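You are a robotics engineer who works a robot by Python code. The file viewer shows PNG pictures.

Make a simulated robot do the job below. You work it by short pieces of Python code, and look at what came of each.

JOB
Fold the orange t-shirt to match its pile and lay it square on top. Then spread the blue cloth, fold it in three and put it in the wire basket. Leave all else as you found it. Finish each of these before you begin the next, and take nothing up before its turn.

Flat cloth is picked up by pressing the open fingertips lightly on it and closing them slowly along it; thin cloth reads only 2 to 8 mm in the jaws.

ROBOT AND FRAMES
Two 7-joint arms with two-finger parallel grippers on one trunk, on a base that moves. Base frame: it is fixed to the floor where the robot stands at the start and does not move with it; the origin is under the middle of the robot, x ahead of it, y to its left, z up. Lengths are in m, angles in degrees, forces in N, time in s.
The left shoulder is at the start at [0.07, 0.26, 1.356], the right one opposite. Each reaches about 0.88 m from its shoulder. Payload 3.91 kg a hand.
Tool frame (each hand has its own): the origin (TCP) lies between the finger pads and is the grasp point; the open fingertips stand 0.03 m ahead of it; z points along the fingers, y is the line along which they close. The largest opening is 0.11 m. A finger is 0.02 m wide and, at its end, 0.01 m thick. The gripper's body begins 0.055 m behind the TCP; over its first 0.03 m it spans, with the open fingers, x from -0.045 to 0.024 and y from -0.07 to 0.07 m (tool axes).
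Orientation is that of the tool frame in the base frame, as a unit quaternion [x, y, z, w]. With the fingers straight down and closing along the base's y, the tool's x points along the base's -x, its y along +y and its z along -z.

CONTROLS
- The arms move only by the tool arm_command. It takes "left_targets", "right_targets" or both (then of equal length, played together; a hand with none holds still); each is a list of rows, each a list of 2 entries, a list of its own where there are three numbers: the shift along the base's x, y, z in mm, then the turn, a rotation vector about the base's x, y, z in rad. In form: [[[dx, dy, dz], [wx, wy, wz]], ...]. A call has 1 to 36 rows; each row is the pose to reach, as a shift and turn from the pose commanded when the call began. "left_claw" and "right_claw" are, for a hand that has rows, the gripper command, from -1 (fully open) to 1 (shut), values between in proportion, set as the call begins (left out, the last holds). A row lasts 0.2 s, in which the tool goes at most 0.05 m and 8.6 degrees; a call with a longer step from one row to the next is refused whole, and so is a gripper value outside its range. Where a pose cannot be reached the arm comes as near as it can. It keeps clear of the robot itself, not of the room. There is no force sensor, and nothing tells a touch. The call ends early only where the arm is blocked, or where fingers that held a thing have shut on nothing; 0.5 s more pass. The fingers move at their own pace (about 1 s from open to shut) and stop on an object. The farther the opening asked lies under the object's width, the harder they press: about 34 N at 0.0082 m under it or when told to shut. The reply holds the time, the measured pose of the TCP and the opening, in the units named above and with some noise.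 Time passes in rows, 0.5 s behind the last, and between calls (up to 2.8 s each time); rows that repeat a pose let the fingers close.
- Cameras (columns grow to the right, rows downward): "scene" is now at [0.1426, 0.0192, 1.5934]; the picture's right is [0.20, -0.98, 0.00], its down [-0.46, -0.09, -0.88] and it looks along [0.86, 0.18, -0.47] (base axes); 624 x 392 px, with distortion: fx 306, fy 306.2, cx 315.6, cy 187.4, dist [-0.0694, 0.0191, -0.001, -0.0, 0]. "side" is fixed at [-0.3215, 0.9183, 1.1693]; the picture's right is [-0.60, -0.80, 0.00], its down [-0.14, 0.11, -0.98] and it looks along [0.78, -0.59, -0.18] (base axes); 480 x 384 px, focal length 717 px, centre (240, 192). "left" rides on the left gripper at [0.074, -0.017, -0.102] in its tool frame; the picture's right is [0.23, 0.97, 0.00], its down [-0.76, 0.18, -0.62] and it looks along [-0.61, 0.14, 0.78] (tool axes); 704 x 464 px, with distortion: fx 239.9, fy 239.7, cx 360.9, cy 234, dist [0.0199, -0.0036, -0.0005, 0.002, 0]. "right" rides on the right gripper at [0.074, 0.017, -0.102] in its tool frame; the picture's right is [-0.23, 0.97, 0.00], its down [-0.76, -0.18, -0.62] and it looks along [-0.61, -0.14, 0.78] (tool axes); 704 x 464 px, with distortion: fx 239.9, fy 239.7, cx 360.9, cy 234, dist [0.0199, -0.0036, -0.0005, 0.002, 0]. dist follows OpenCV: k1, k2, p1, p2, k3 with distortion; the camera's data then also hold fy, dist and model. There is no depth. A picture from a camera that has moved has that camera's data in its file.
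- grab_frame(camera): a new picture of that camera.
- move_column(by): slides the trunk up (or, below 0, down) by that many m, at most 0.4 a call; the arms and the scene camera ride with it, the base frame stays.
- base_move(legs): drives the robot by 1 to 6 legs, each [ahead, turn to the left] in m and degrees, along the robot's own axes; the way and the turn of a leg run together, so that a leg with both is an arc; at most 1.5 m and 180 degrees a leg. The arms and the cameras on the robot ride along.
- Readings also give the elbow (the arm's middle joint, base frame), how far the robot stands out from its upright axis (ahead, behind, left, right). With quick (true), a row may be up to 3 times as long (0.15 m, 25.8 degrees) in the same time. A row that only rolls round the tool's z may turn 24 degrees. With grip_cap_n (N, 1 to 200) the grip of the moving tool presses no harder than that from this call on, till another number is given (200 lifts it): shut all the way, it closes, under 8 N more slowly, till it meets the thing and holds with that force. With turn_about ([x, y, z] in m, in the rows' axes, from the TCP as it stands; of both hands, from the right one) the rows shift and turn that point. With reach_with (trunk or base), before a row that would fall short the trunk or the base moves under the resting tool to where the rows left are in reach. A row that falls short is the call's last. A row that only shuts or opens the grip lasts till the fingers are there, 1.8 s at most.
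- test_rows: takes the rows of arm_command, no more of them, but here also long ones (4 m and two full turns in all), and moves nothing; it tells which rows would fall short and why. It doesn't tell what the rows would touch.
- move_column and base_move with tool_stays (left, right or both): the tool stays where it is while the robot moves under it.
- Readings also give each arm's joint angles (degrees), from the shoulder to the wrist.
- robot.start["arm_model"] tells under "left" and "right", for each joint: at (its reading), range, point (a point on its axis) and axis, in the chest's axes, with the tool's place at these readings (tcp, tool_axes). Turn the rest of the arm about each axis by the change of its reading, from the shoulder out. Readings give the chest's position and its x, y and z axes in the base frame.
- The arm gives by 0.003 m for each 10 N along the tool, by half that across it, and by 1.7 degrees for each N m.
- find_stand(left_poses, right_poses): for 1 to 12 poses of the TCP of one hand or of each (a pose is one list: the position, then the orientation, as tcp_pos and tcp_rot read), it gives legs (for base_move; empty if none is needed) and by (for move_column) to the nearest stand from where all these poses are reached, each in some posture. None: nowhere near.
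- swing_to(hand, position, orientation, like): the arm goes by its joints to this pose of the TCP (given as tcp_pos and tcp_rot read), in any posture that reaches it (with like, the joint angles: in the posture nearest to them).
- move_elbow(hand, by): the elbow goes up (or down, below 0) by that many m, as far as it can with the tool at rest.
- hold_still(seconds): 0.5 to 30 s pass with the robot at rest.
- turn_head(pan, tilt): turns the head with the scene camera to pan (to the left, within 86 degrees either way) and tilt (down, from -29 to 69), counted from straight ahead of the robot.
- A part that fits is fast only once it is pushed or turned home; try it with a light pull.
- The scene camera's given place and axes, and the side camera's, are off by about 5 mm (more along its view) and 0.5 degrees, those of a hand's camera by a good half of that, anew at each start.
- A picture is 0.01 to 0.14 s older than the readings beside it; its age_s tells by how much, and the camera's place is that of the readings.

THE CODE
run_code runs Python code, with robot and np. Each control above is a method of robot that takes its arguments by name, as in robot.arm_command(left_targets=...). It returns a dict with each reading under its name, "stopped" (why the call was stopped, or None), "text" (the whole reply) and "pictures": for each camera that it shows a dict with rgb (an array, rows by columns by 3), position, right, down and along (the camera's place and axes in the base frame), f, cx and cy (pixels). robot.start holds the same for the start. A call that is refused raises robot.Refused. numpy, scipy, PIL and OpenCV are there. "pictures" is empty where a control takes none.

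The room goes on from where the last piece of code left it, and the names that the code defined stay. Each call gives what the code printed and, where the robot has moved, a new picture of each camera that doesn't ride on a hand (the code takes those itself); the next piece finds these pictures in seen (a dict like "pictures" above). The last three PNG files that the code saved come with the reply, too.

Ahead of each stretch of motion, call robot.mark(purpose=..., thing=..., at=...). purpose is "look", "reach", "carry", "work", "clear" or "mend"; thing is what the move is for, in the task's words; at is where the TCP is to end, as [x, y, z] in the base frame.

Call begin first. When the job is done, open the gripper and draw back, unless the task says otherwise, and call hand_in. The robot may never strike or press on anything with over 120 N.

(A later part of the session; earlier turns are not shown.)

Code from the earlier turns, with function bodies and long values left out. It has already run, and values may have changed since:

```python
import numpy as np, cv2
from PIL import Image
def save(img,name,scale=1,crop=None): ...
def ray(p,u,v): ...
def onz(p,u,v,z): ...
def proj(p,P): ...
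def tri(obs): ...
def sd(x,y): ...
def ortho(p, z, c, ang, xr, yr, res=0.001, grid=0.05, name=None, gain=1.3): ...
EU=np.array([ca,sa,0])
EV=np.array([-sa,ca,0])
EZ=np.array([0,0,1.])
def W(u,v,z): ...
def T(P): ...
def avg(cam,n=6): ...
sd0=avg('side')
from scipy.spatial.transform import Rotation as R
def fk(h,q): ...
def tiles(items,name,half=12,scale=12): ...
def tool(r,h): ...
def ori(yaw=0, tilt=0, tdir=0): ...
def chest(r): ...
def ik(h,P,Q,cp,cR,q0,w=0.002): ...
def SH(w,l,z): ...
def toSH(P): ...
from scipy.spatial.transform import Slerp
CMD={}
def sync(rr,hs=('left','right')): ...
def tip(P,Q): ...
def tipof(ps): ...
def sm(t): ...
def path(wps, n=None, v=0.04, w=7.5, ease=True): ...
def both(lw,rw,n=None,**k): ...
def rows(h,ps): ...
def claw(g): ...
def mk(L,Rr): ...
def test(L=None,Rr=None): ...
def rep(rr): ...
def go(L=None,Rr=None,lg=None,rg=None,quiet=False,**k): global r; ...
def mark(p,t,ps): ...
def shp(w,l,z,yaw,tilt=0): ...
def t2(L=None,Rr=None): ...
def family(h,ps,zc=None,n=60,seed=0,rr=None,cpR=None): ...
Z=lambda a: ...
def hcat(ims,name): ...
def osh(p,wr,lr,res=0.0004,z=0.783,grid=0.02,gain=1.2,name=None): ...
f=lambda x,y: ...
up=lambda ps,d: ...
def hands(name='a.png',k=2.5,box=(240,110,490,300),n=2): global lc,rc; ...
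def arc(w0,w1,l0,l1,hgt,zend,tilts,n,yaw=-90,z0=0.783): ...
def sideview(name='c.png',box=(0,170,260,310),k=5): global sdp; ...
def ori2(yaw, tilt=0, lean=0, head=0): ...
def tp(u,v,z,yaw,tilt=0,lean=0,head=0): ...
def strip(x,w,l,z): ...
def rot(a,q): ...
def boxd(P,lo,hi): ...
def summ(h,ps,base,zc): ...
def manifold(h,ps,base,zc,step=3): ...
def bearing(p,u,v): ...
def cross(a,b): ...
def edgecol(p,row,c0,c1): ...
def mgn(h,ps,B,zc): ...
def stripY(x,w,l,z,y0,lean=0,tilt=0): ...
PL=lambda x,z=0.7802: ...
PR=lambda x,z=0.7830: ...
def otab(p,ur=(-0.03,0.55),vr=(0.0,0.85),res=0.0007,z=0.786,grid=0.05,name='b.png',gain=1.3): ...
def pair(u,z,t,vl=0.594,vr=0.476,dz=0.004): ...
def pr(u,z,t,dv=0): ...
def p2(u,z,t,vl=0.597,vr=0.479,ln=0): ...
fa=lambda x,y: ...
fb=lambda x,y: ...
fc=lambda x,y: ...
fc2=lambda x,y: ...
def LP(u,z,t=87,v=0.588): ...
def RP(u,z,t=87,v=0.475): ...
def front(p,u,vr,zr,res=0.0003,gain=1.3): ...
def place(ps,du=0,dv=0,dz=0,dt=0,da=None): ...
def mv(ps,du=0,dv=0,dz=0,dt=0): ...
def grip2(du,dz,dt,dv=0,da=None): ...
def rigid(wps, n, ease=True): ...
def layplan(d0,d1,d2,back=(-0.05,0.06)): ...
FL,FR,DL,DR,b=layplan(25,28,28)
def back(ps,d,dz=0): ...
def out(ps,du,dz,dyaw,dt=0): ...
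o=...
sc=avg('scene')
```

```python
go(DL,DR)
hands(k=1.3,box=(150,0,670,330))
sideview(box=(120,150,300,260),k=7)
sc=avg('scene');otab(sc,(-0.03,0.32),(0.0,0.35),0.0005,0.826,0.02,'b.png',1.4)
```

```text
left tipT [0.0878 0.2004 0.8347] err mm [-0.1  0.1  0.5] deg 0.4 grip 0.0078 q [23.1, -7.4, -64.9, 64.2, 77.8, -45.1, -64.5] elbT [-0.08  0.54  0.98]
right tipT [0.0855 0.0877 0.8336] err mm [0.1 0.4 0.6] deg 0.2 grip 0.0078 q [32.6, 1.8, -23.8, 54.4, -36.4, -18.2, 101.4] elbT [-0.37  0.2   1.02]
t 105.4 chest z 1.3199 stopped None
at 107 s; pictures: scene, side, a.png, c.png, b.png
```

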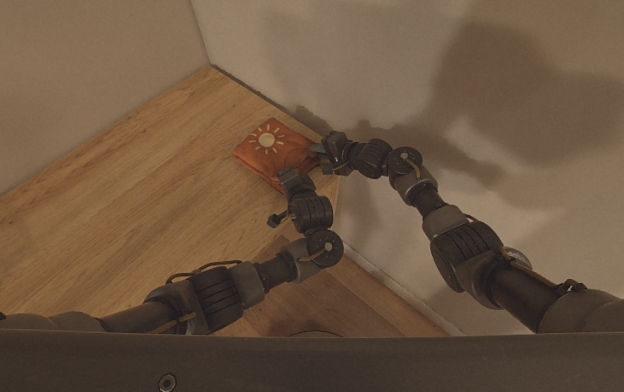

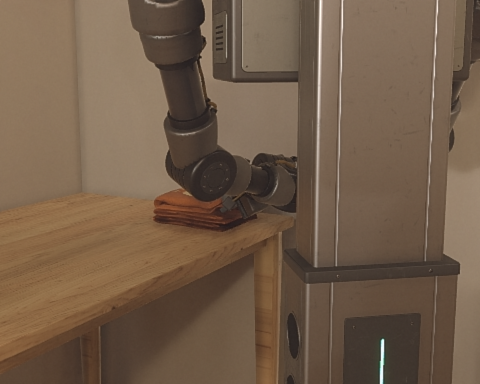

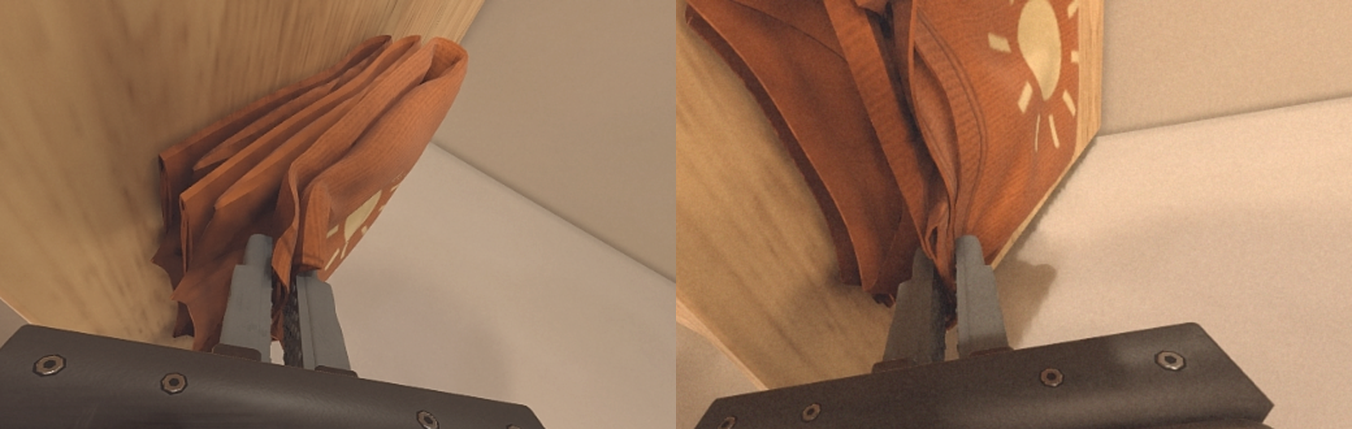

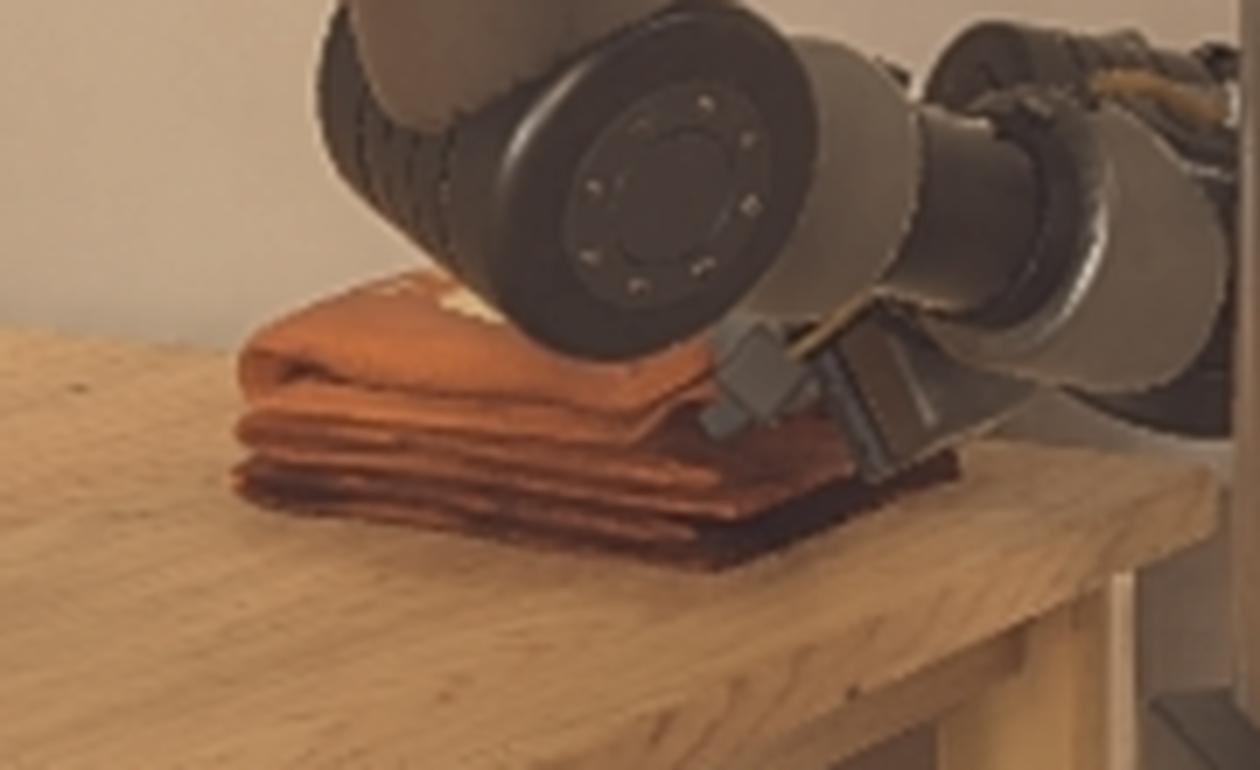

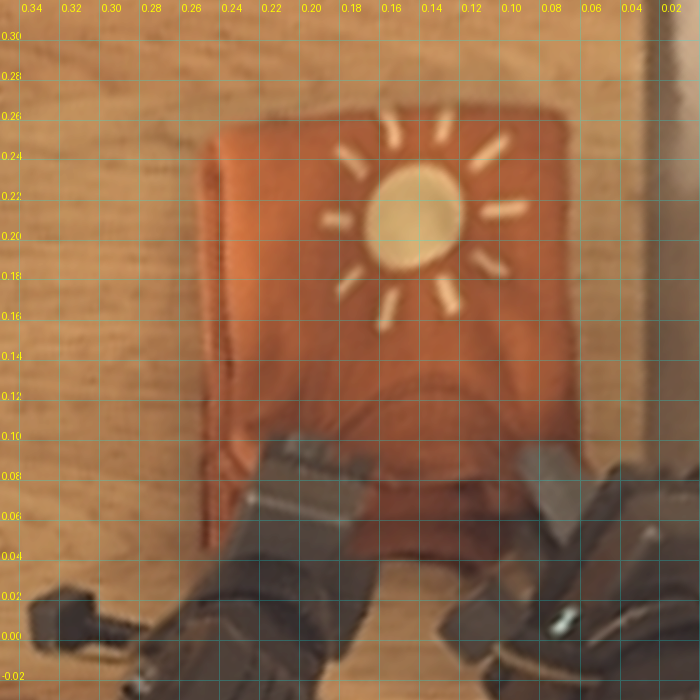

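```python
a,b=grip2(-0.004,0.046,28)
BL=path([a,out(a,-0.03,0.002,-8),out(a,-0.065,0.012,-20)],6);BR=path([b,out(b,-0.03,0.002,0),out(b,-0.065,0.012,0)],6)
o=t2([a]*3+BL,[b]*3+BR)
if 'every row' in o['text']:
    mark('clear','orange t-shirt',BR[-1])
    go([a]*3+BL,[b]*3+BR,lg=0.02,rg=0.02,grip_cap_n=200)
    hands(k=1.3,box=(150,0,670,330))
    sideview(box=(120,150,300,260),k=7)
    sc=avg('scene');otab(sc,(-0.03,0.32),(0.0,0.35),0.0005,0.83,0.02,'b.png',1.4)
```

```text
every row is in reach
left tipT [0.0181 0.201  0.8445] err mm [-0.8  0.5  0.5] deg 0.4 grip 0.02 q [16.5, 0.3, -68.9, 84.5, 68.7, -43.7, -72.6] elbT [-0.06  0.6   0.96]
right tipT [0.016  0.0879 0.8436] err mm [-0.4  0.6  0.6] deg 0.1 grip 0.0197 q [24.2, 9.6, -21.6, 72.4, -42.0, -22.0, 109.0] elbT [-0.44  0.21  0.99]
t 109.4 chest z 1.3204 stopped None
at 109 s; pictures: scene, side, a.png, c.png, b.png
```

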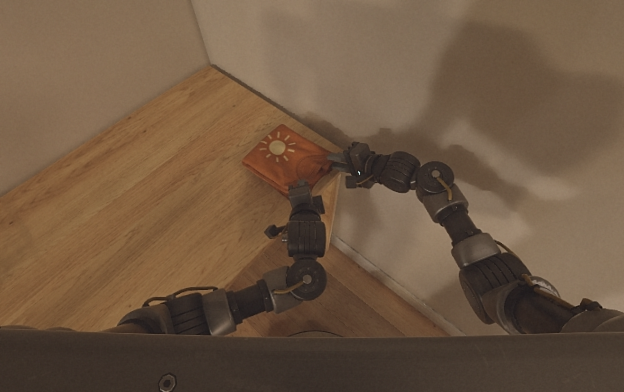

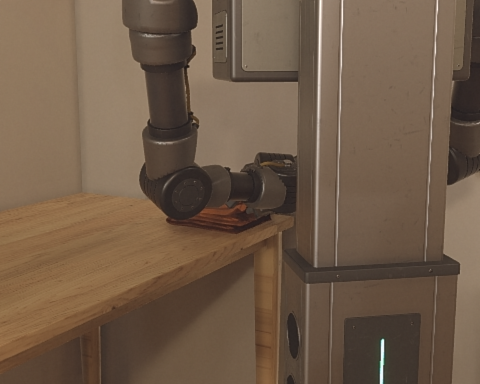

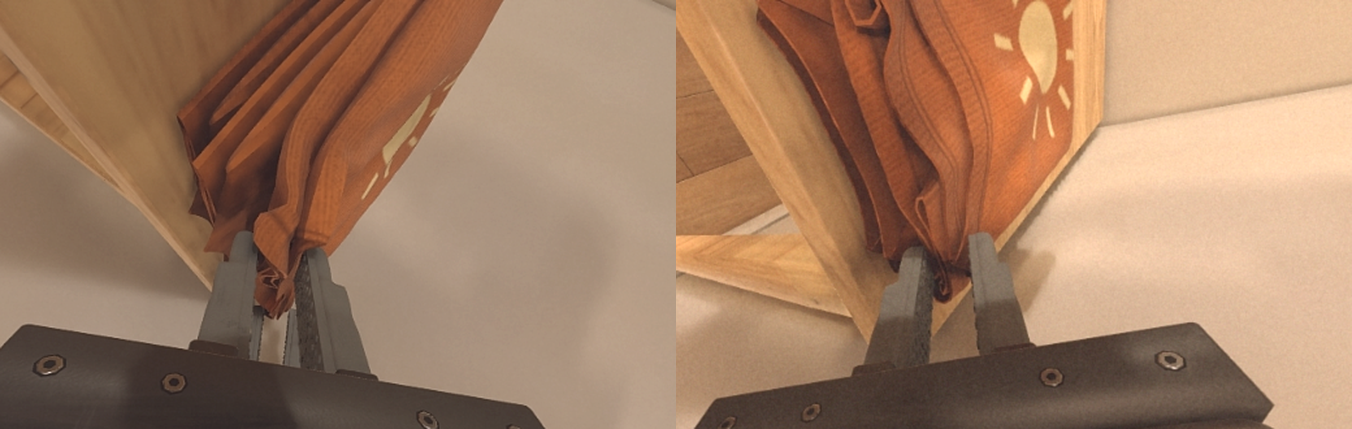

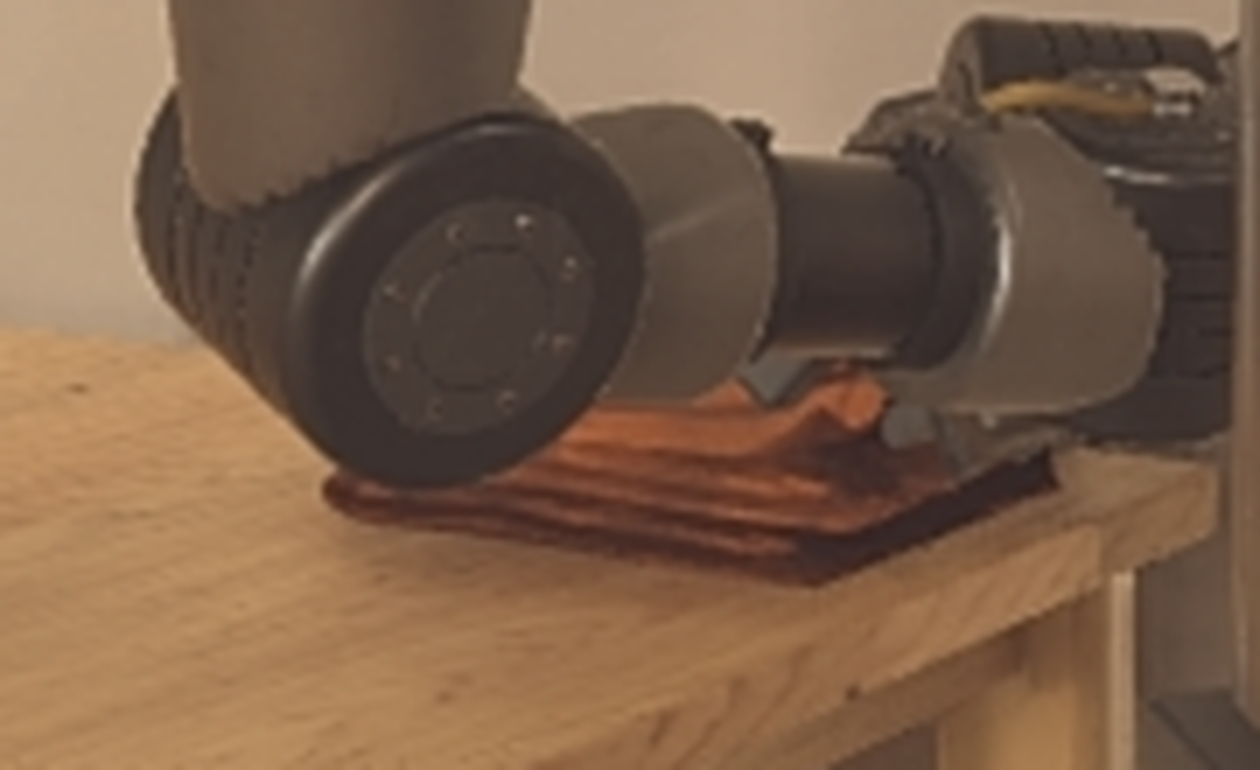

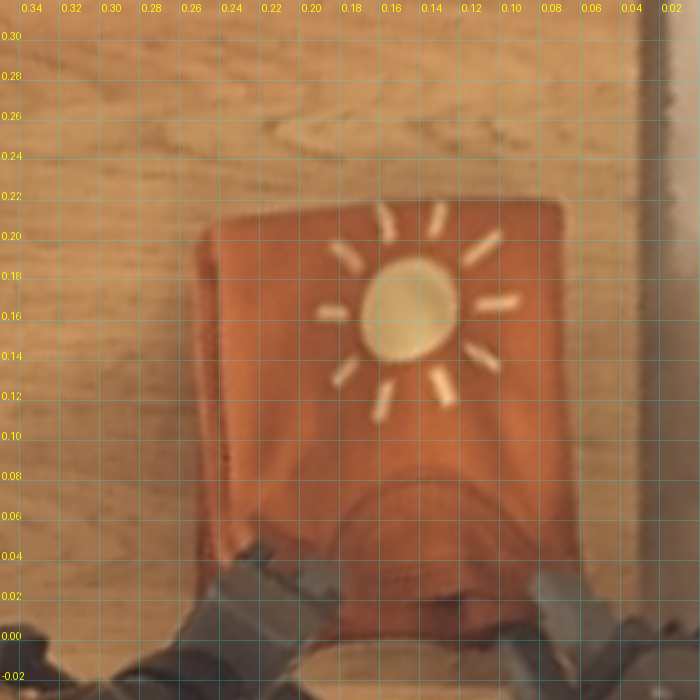

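```python
a,b=up(CMD['left'],0.004),up(CMD['right'],0.004)
BL=path([a,out(a,-0.025,-0.002,-7),out(a,-0.05,0.0,-15)],5);BR=path([b,out(b,-0.025,-0.002,0),out(b,-0.05,0.0,0)],5)
o=t2([a]*4+BL,[b]*4+BR)
if 'every row' in o['text']:
    mark('mend','orange t-shirt',BR[-1])
    go([a]*4+BL,[b]*4+BR,lg=0.055,rg=0.055)
    hands(k=1.3,box=(150,0,670,330))
    sideview(box=(120,150,300,260),k=7)
    sc=avg('scene');otab(sc,(-0.05,0.30),(0.0,0.35),0.0005,0.83,0.02,'b.png',1.4)
```

```text
every row is in reach
left tipT [-0.0319  0.2007  0.8478] err mm [-0.8  0.3 -0.1] deg 0.2 grip 0.0548 q [15.1, 6.7, -72.5, 93.8, 56.0, -44.2, -70.0] elbT [-0.04  0.64  0.96]
right tipT [-0.0341  0.0871  0.8472] err mm [-0.5 -0.2  0.2] deg 0.1 grip 0.0548 q [18.9, 14.4, -18.6, 81.5, -45.8, -22.3, 112.6] elbT [-0.49  0.21  0.98]
t 111.6 chest z 1.3204 stopped None
at 112 s; pictures: scene, side, a.png, c.png, b.png
```

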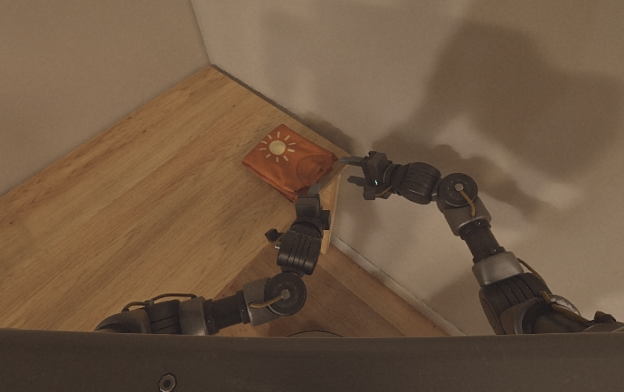

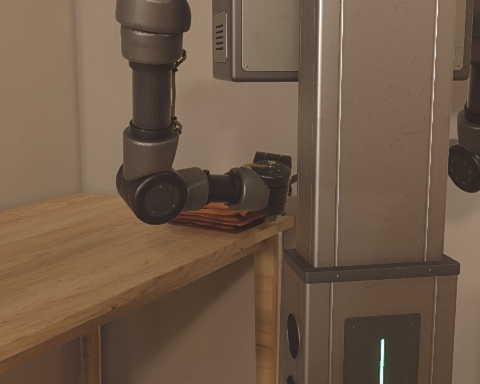

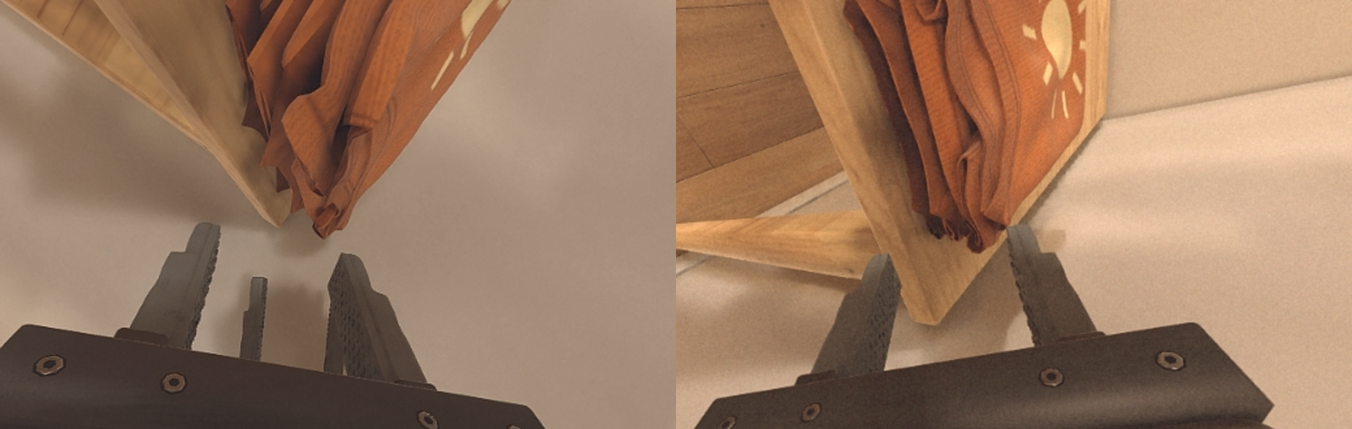

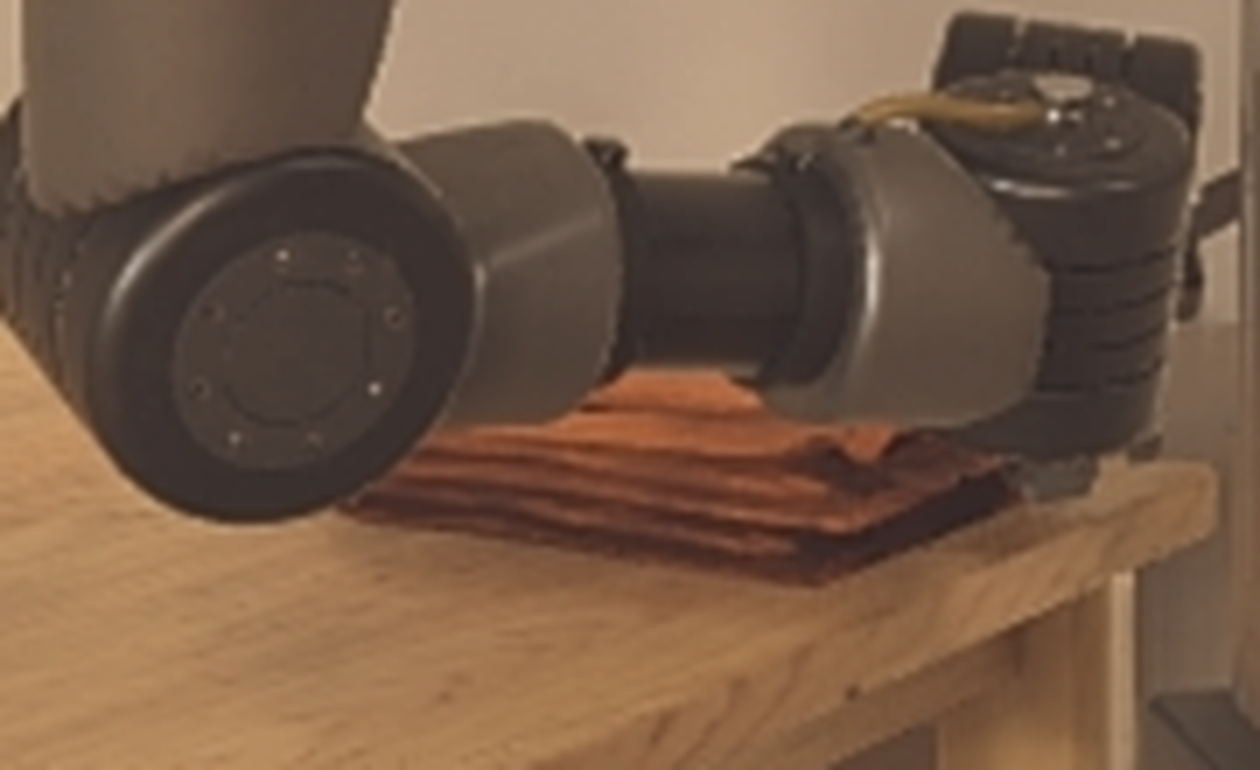

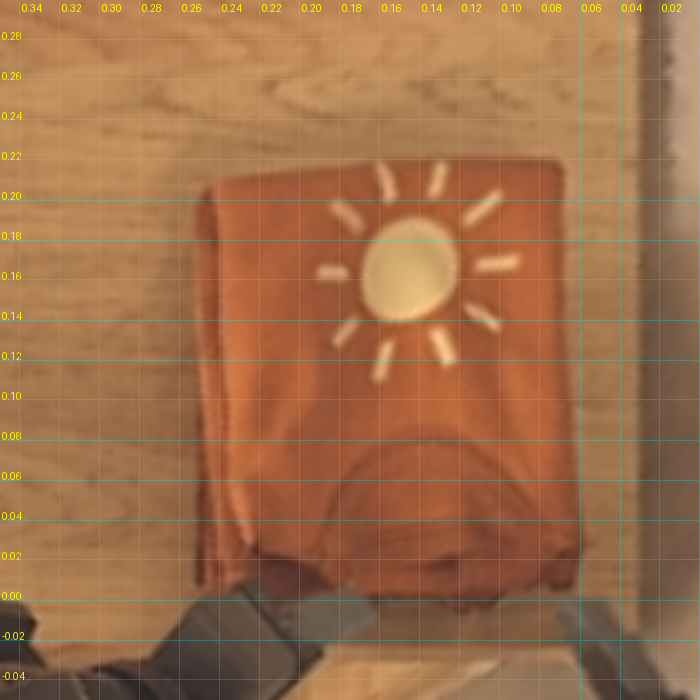

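```python
res={}
for yaw in(0,-180):
    PP=lambda u,z,yaw=yaw:tp(u,0.157,z,yaw,15,0,3)
    L=path([CMD['left'],out(CMD['left'],0.0,0.05,0),PP(0.15,0.885),PP(0.175,0.85)])
    Rr=path([CMD['right'],tip(tipof(CMD['right'])-0.10*EU+0.06*EV+0.06*EZ,Z(-25)*CMD['right'][1])],len(L))
    print(yaw,len(L),end=' ');o=t2(L+[PP(0.175,0.812),PP(0.214,0.812),PP(0.214,0.87)],Rr);res[yaw]=(L,Rr,'every' in o['text'])
```

```text
0 25 every row is in reach
-180 14 every row is in reach
at 112 s; pictures: scene, side
```

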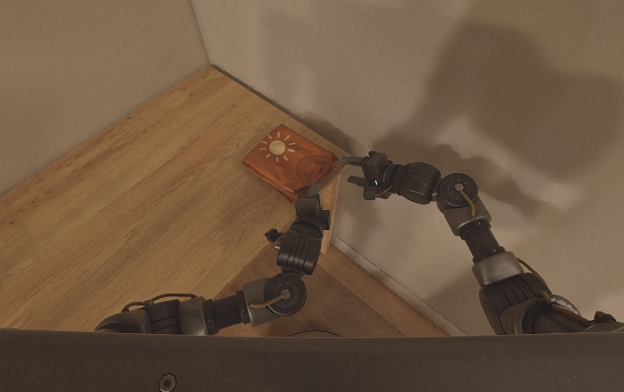

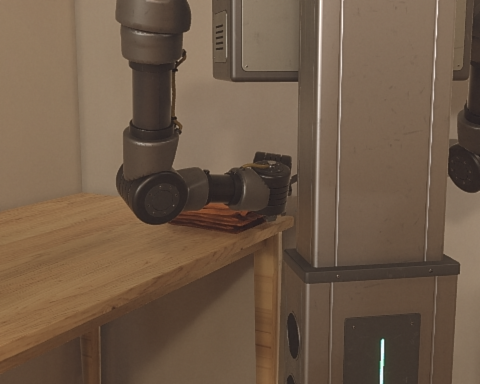

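```python
PP=lambda u,z:tp(u,0.157,z,-180,15,0,3)
c0=CMD['left'];m1=Slerp([0,1],R.concatenate([c0[1],PP(0,0)[1]]))
L=path([c0,tip(tipof(c0)+0.055*EZ+0.01*EU,m1(0.25)),tip(W(0.08,0.175,0.91),m1(0.65)),PP(0.17,0.875),PP(0.175,0.85)])
def low(ps,g): return min((T(ps[0]+ps[1].apply([sx*.01,sy*(g/2+.01),.03])) for sx in(-1,1) for sy in(-1,1)),key=lambda t:t[2])
print([low(a,0.105).round(3).tolist() for a in L])
Rr=path([CMD['right'],tip(tipof(CMD['right'])-0.10*EU+0.06*EV+0.06*EZ,Z(-25)*CMD['right'][1])],len(L))
L+=[PP(0.175,0.832),PP(0.175,0.82),PP(0.175,0.815)]
o=t2(L,Rr)
if 'every row' in o['text']:
    mark('mend','pile of t-shirts',PP(0.214,0.815))
    go(L,Rr,lg=0.105)
    hands(k=1.3,box=(100,0,620,330))
    sideview(box=(120,150,300,260),k=7)
```

```text
[[-0.047, 0.231, 0.814], [-0.042, 0.236, 0.838], [-0.036, 0.241, 0.855], [-0.04, 0.235, 0.863], [-0.013, 0.235, 0.87], [0.021, 0.232, 0.877], [0.054, 0.229, 0.883], [0.086, 0.226, 0.887], [0.118, 0.222, 0.885], [0.143, 0.22, 0.88], [0.157, 0.219, 0.872], [0.162, 0.219, 0.847]]
every row is in reach
left tipT [0.175  0.1561 0.8307] err mm [-0.2 -0.9 15.6] deg 0.5 grip 0.105 q [49.2, -12.6, -24.3, 33.0, 24.0, -78.7, -125.5] elbT [-0.    0.43  1.1 ]
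right tipT [-0.1336  0.1468  0.908 ] err mm [-0.  -0.6  1. ] deg 0.2 grip 0.0548 q [-7.2, 10.2, -15.1, 120.2, -19.8, -49.0, 109.4] elbT [-0.57  0.35  0.95]
t 115.9 chest z 1.3204 stopped None
at 116 s; pictures: scene, side, a.png, c.png
```

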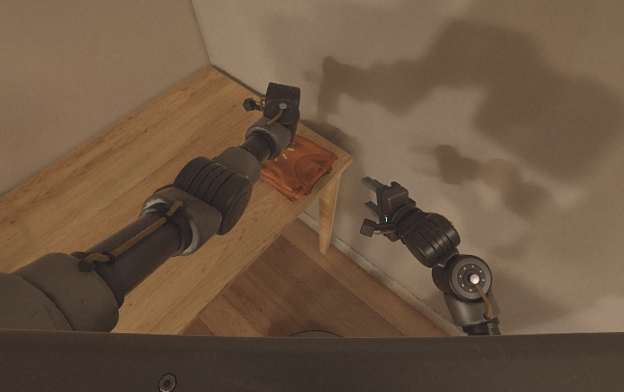

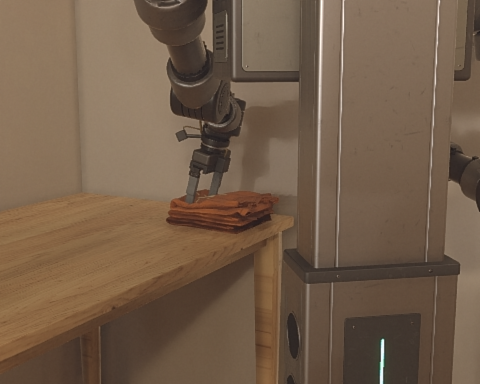

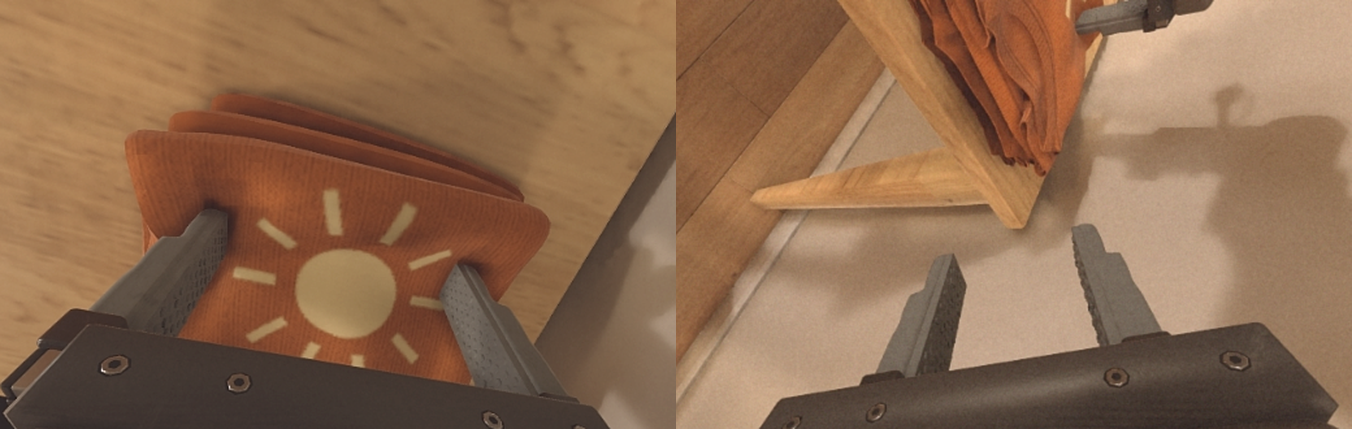

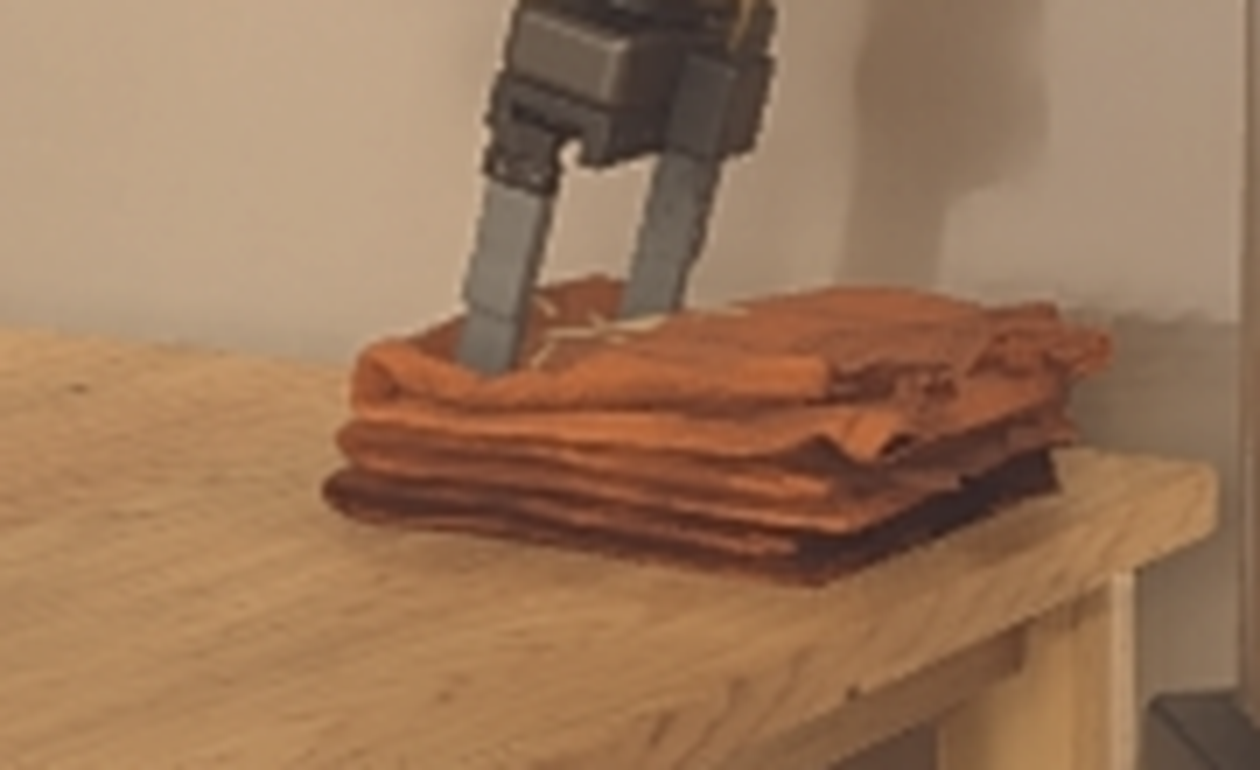

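```python
L=[PP(0.175,0.824),PP(0.175,0.8292)]+path([PP(0.175,0.8292),PP(0.215,0.8292)],6)
go(L,None)
hands(k=1.3,box=(100,0,620,330))
sideview(box=(120,150,300,260),k=7)
a=Image.fromarray(np.clip(sd0['rgb']*1.3,0,255).astype(np.uint8)).crop((120,150,300,260)).resize((1260,770),Image.LANCZOS);a.save('b.png')
```

```text
left tipT [0.2119 0.1556 0.8324] err mm [-3.  -1.3  3.2] deg 0.2 grip 0.1047 q [54.1, -11.2, -19.4, 24.9, 17.5, -74.1, -123.7] elbT [0.02 0.42 1.13]
right tipT [-0.132   0.1452  0.9063] err mm [ 1.7 -2.2 -0.6] deg 0.3 grip 0.0548 q [-7.2, 10.1, -15.1, 120.3, -19.6, -49.2, 109.2] elbT [-0.57  0.35  0.95]
t 118.1 chest z 1.3204 stopped None
at 118 s; pictures: scene, side, a.png, c.png, b.png
```

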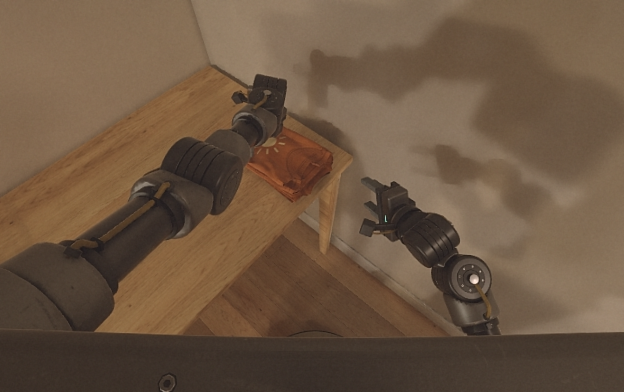

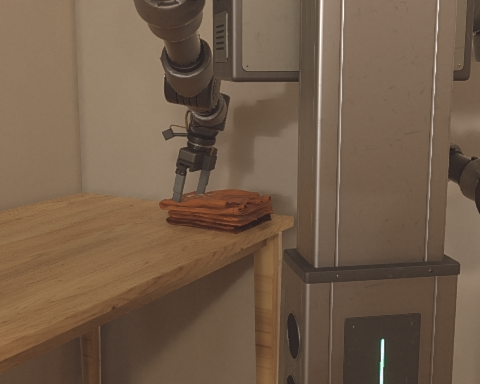

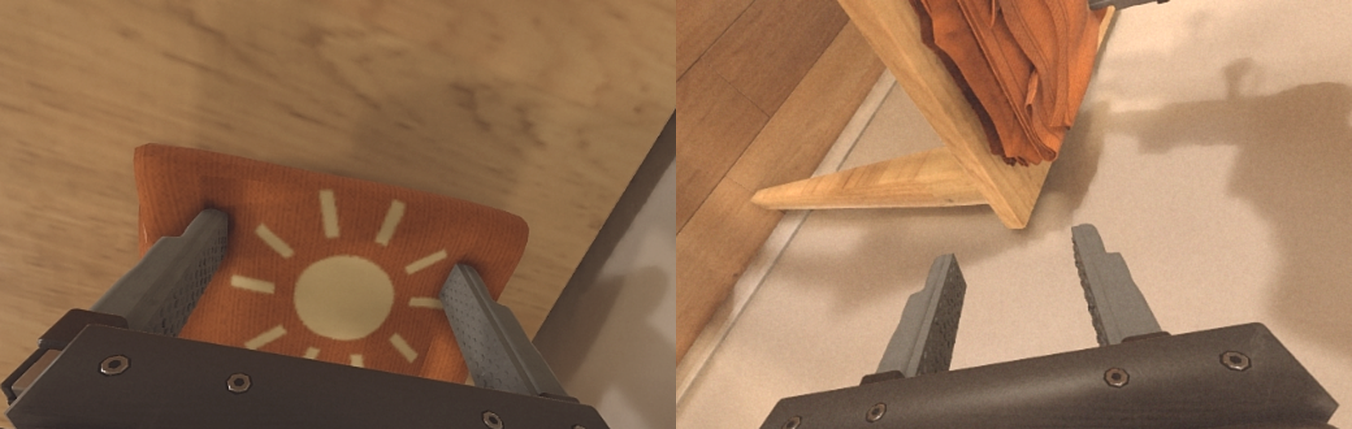

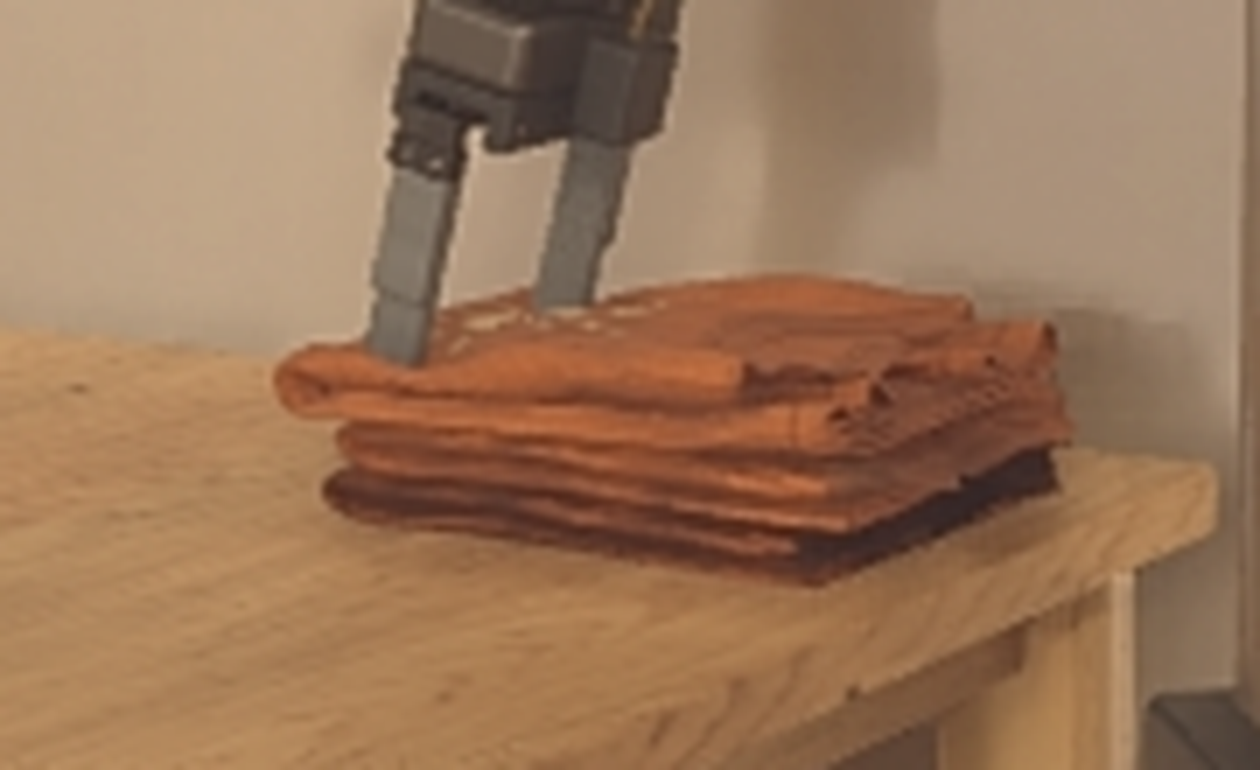

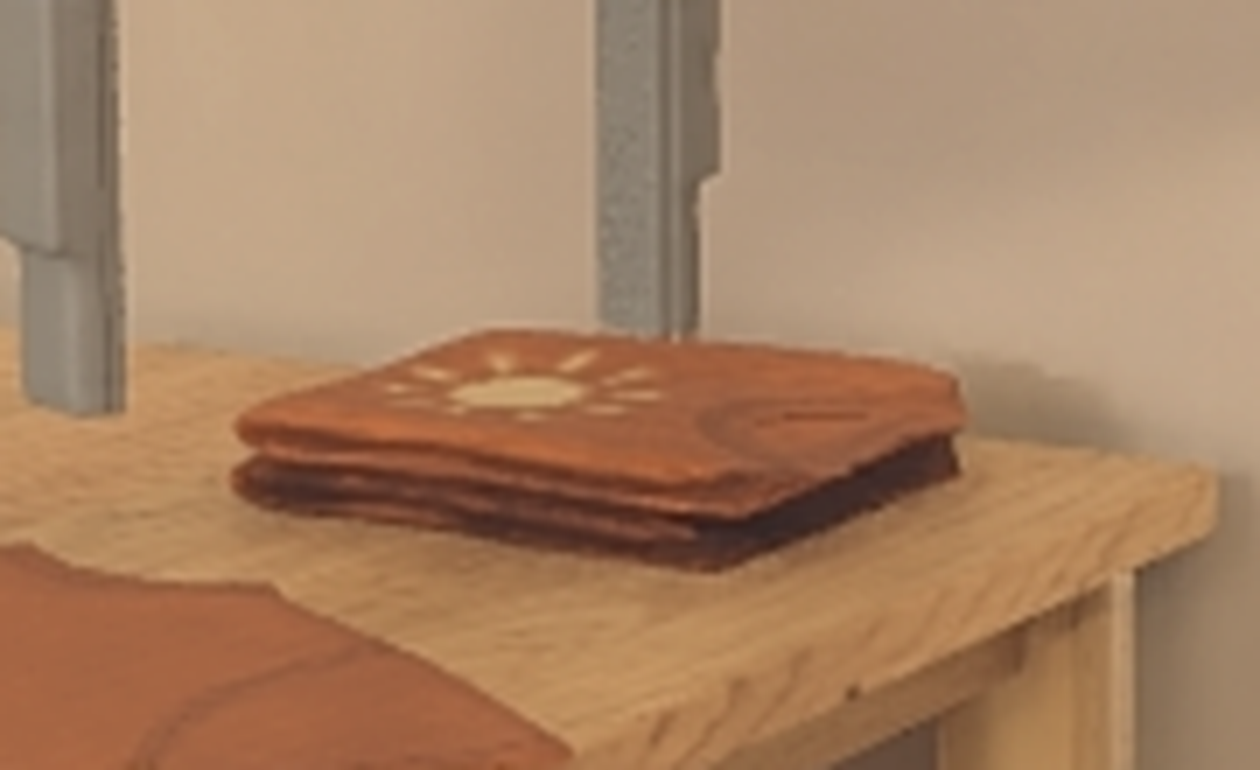

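```python
L=path([PP(0.215,0.8292),PP(0.176,0.8292)],7)
mark('mend','orange t-shirt',L[-1])
go(L,None)
hands(k=1.3,box=(100,0,620,330))
sideview(box=(120,150,300,260),k=7)
```

```text
left tipT [0.1772 0.1558 0.832 ] err mm [ 0.9 -1.1  2.7] deg 0.5 grip 0.1047 q [48.1, -11.7, -25.2, 36.5, 23.8, -80.6, -125.1] elbT [0.   0.43 1.1 ]
right tipT [-0.1319  0.1447  0.9062] err mm [ 1.8 -2.7 -0.7] deg 0.3 grip 0.0548 q [-7.2, 10.2, -15.1, 120.3, -19.8, -49.1, 109.4] elbT [-0.57  0.35  0.95]
t 119.9 chest z 1.3204 stopped None
at 120 s; pictures: scene, side, a.png, c.png
```

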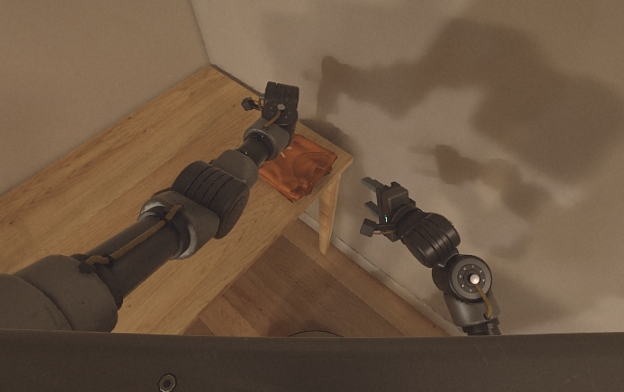

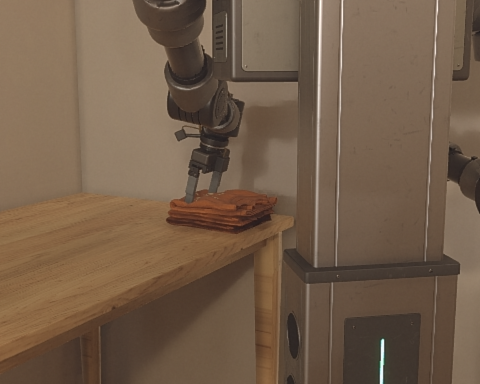

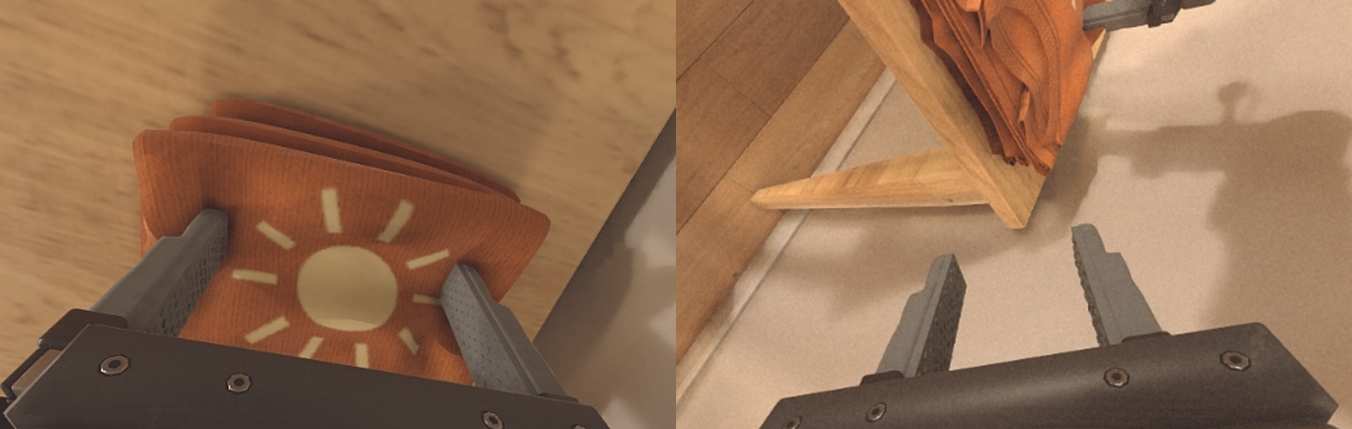

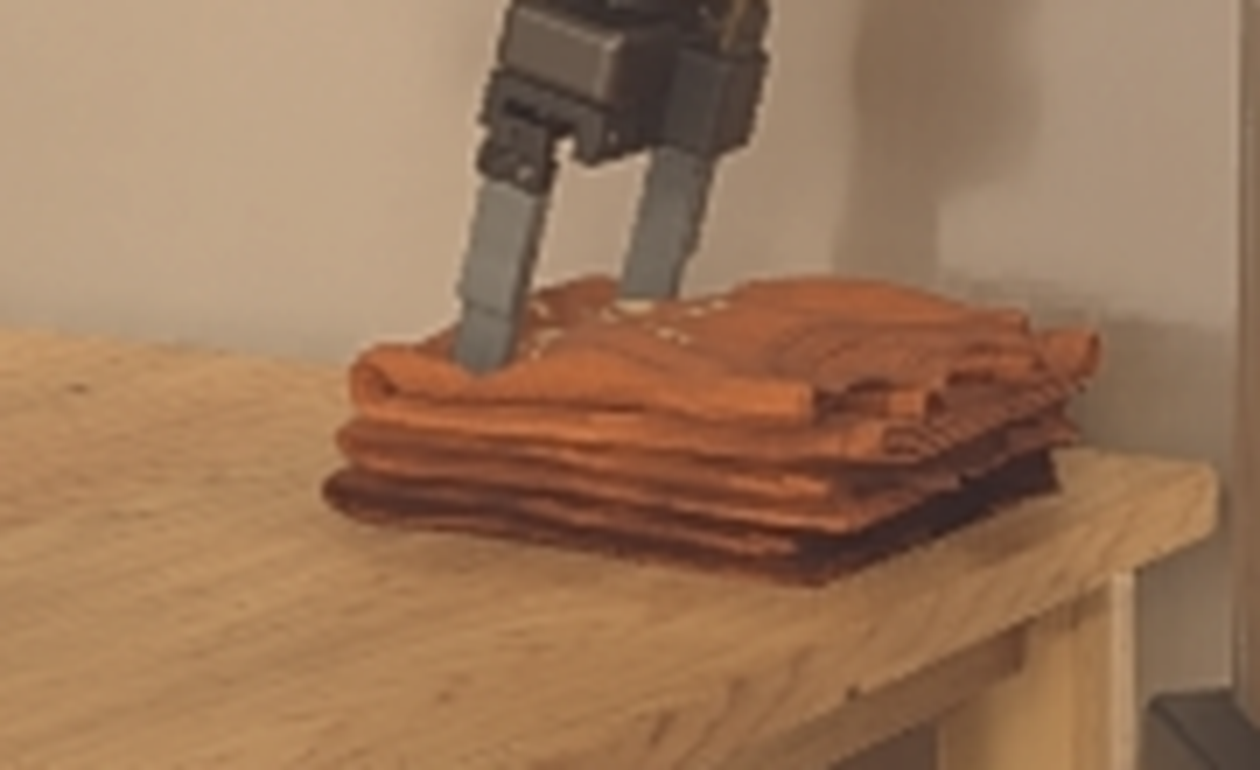

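```python
c0=CMD['left']
L=path([c0,up(c0,0.04),tp(0.17,0.26,0.92,-175,18,10,0),tp(0.17,0.42,0.93,-165,20,15,0)])
RPu=lambda u,z=0.798:tp(u,0.156,z,-90,80,0,3)
Rr=path([CMD['right'],RPu(-0.06,0.82),RPu(-0.025)],len(L))
o=t2(L,Rr+[RPu(0.05)])
if 'every row' in o['text']:
    mark('mend','pile of t-shirts',RPu(0.045))
    go(L,Rr,rg=0.0)
    hands(k=1.3,box=(100,0,620,330))
    sideview(box=(120,150,300,260),k=7)
    sc=avg('scene');otab(sc,(-0.05,0.30),(0.0,0.35),0.0005,0.84,0.02,'b.png',1.4)
```

```text
every row is in reach
left tipT [0.1697 0.4204 0.9305] err mm [-0.3  0.4  0.5] deg 0.1 grip 0.1047 q [14.9, 29.6, -36.1, 125.7, 47.2, -108.8, -123.0] elbT [0.08 0.74 1.  ]
right tipT [-0.0252  0.156   0.7981] err mm [-0.2 -0.1  0.1] deg 0.1 grip 0.0 q [11.7, 10.3, -24.1, 66.4, -32.7, 11.6, 93.1] elbT [-0.49  0.26  0.96]
t 123.4 chest z 1.3199 stopped None
at 123 s; pictures: scene, side, a.png, c.png, b.png
```

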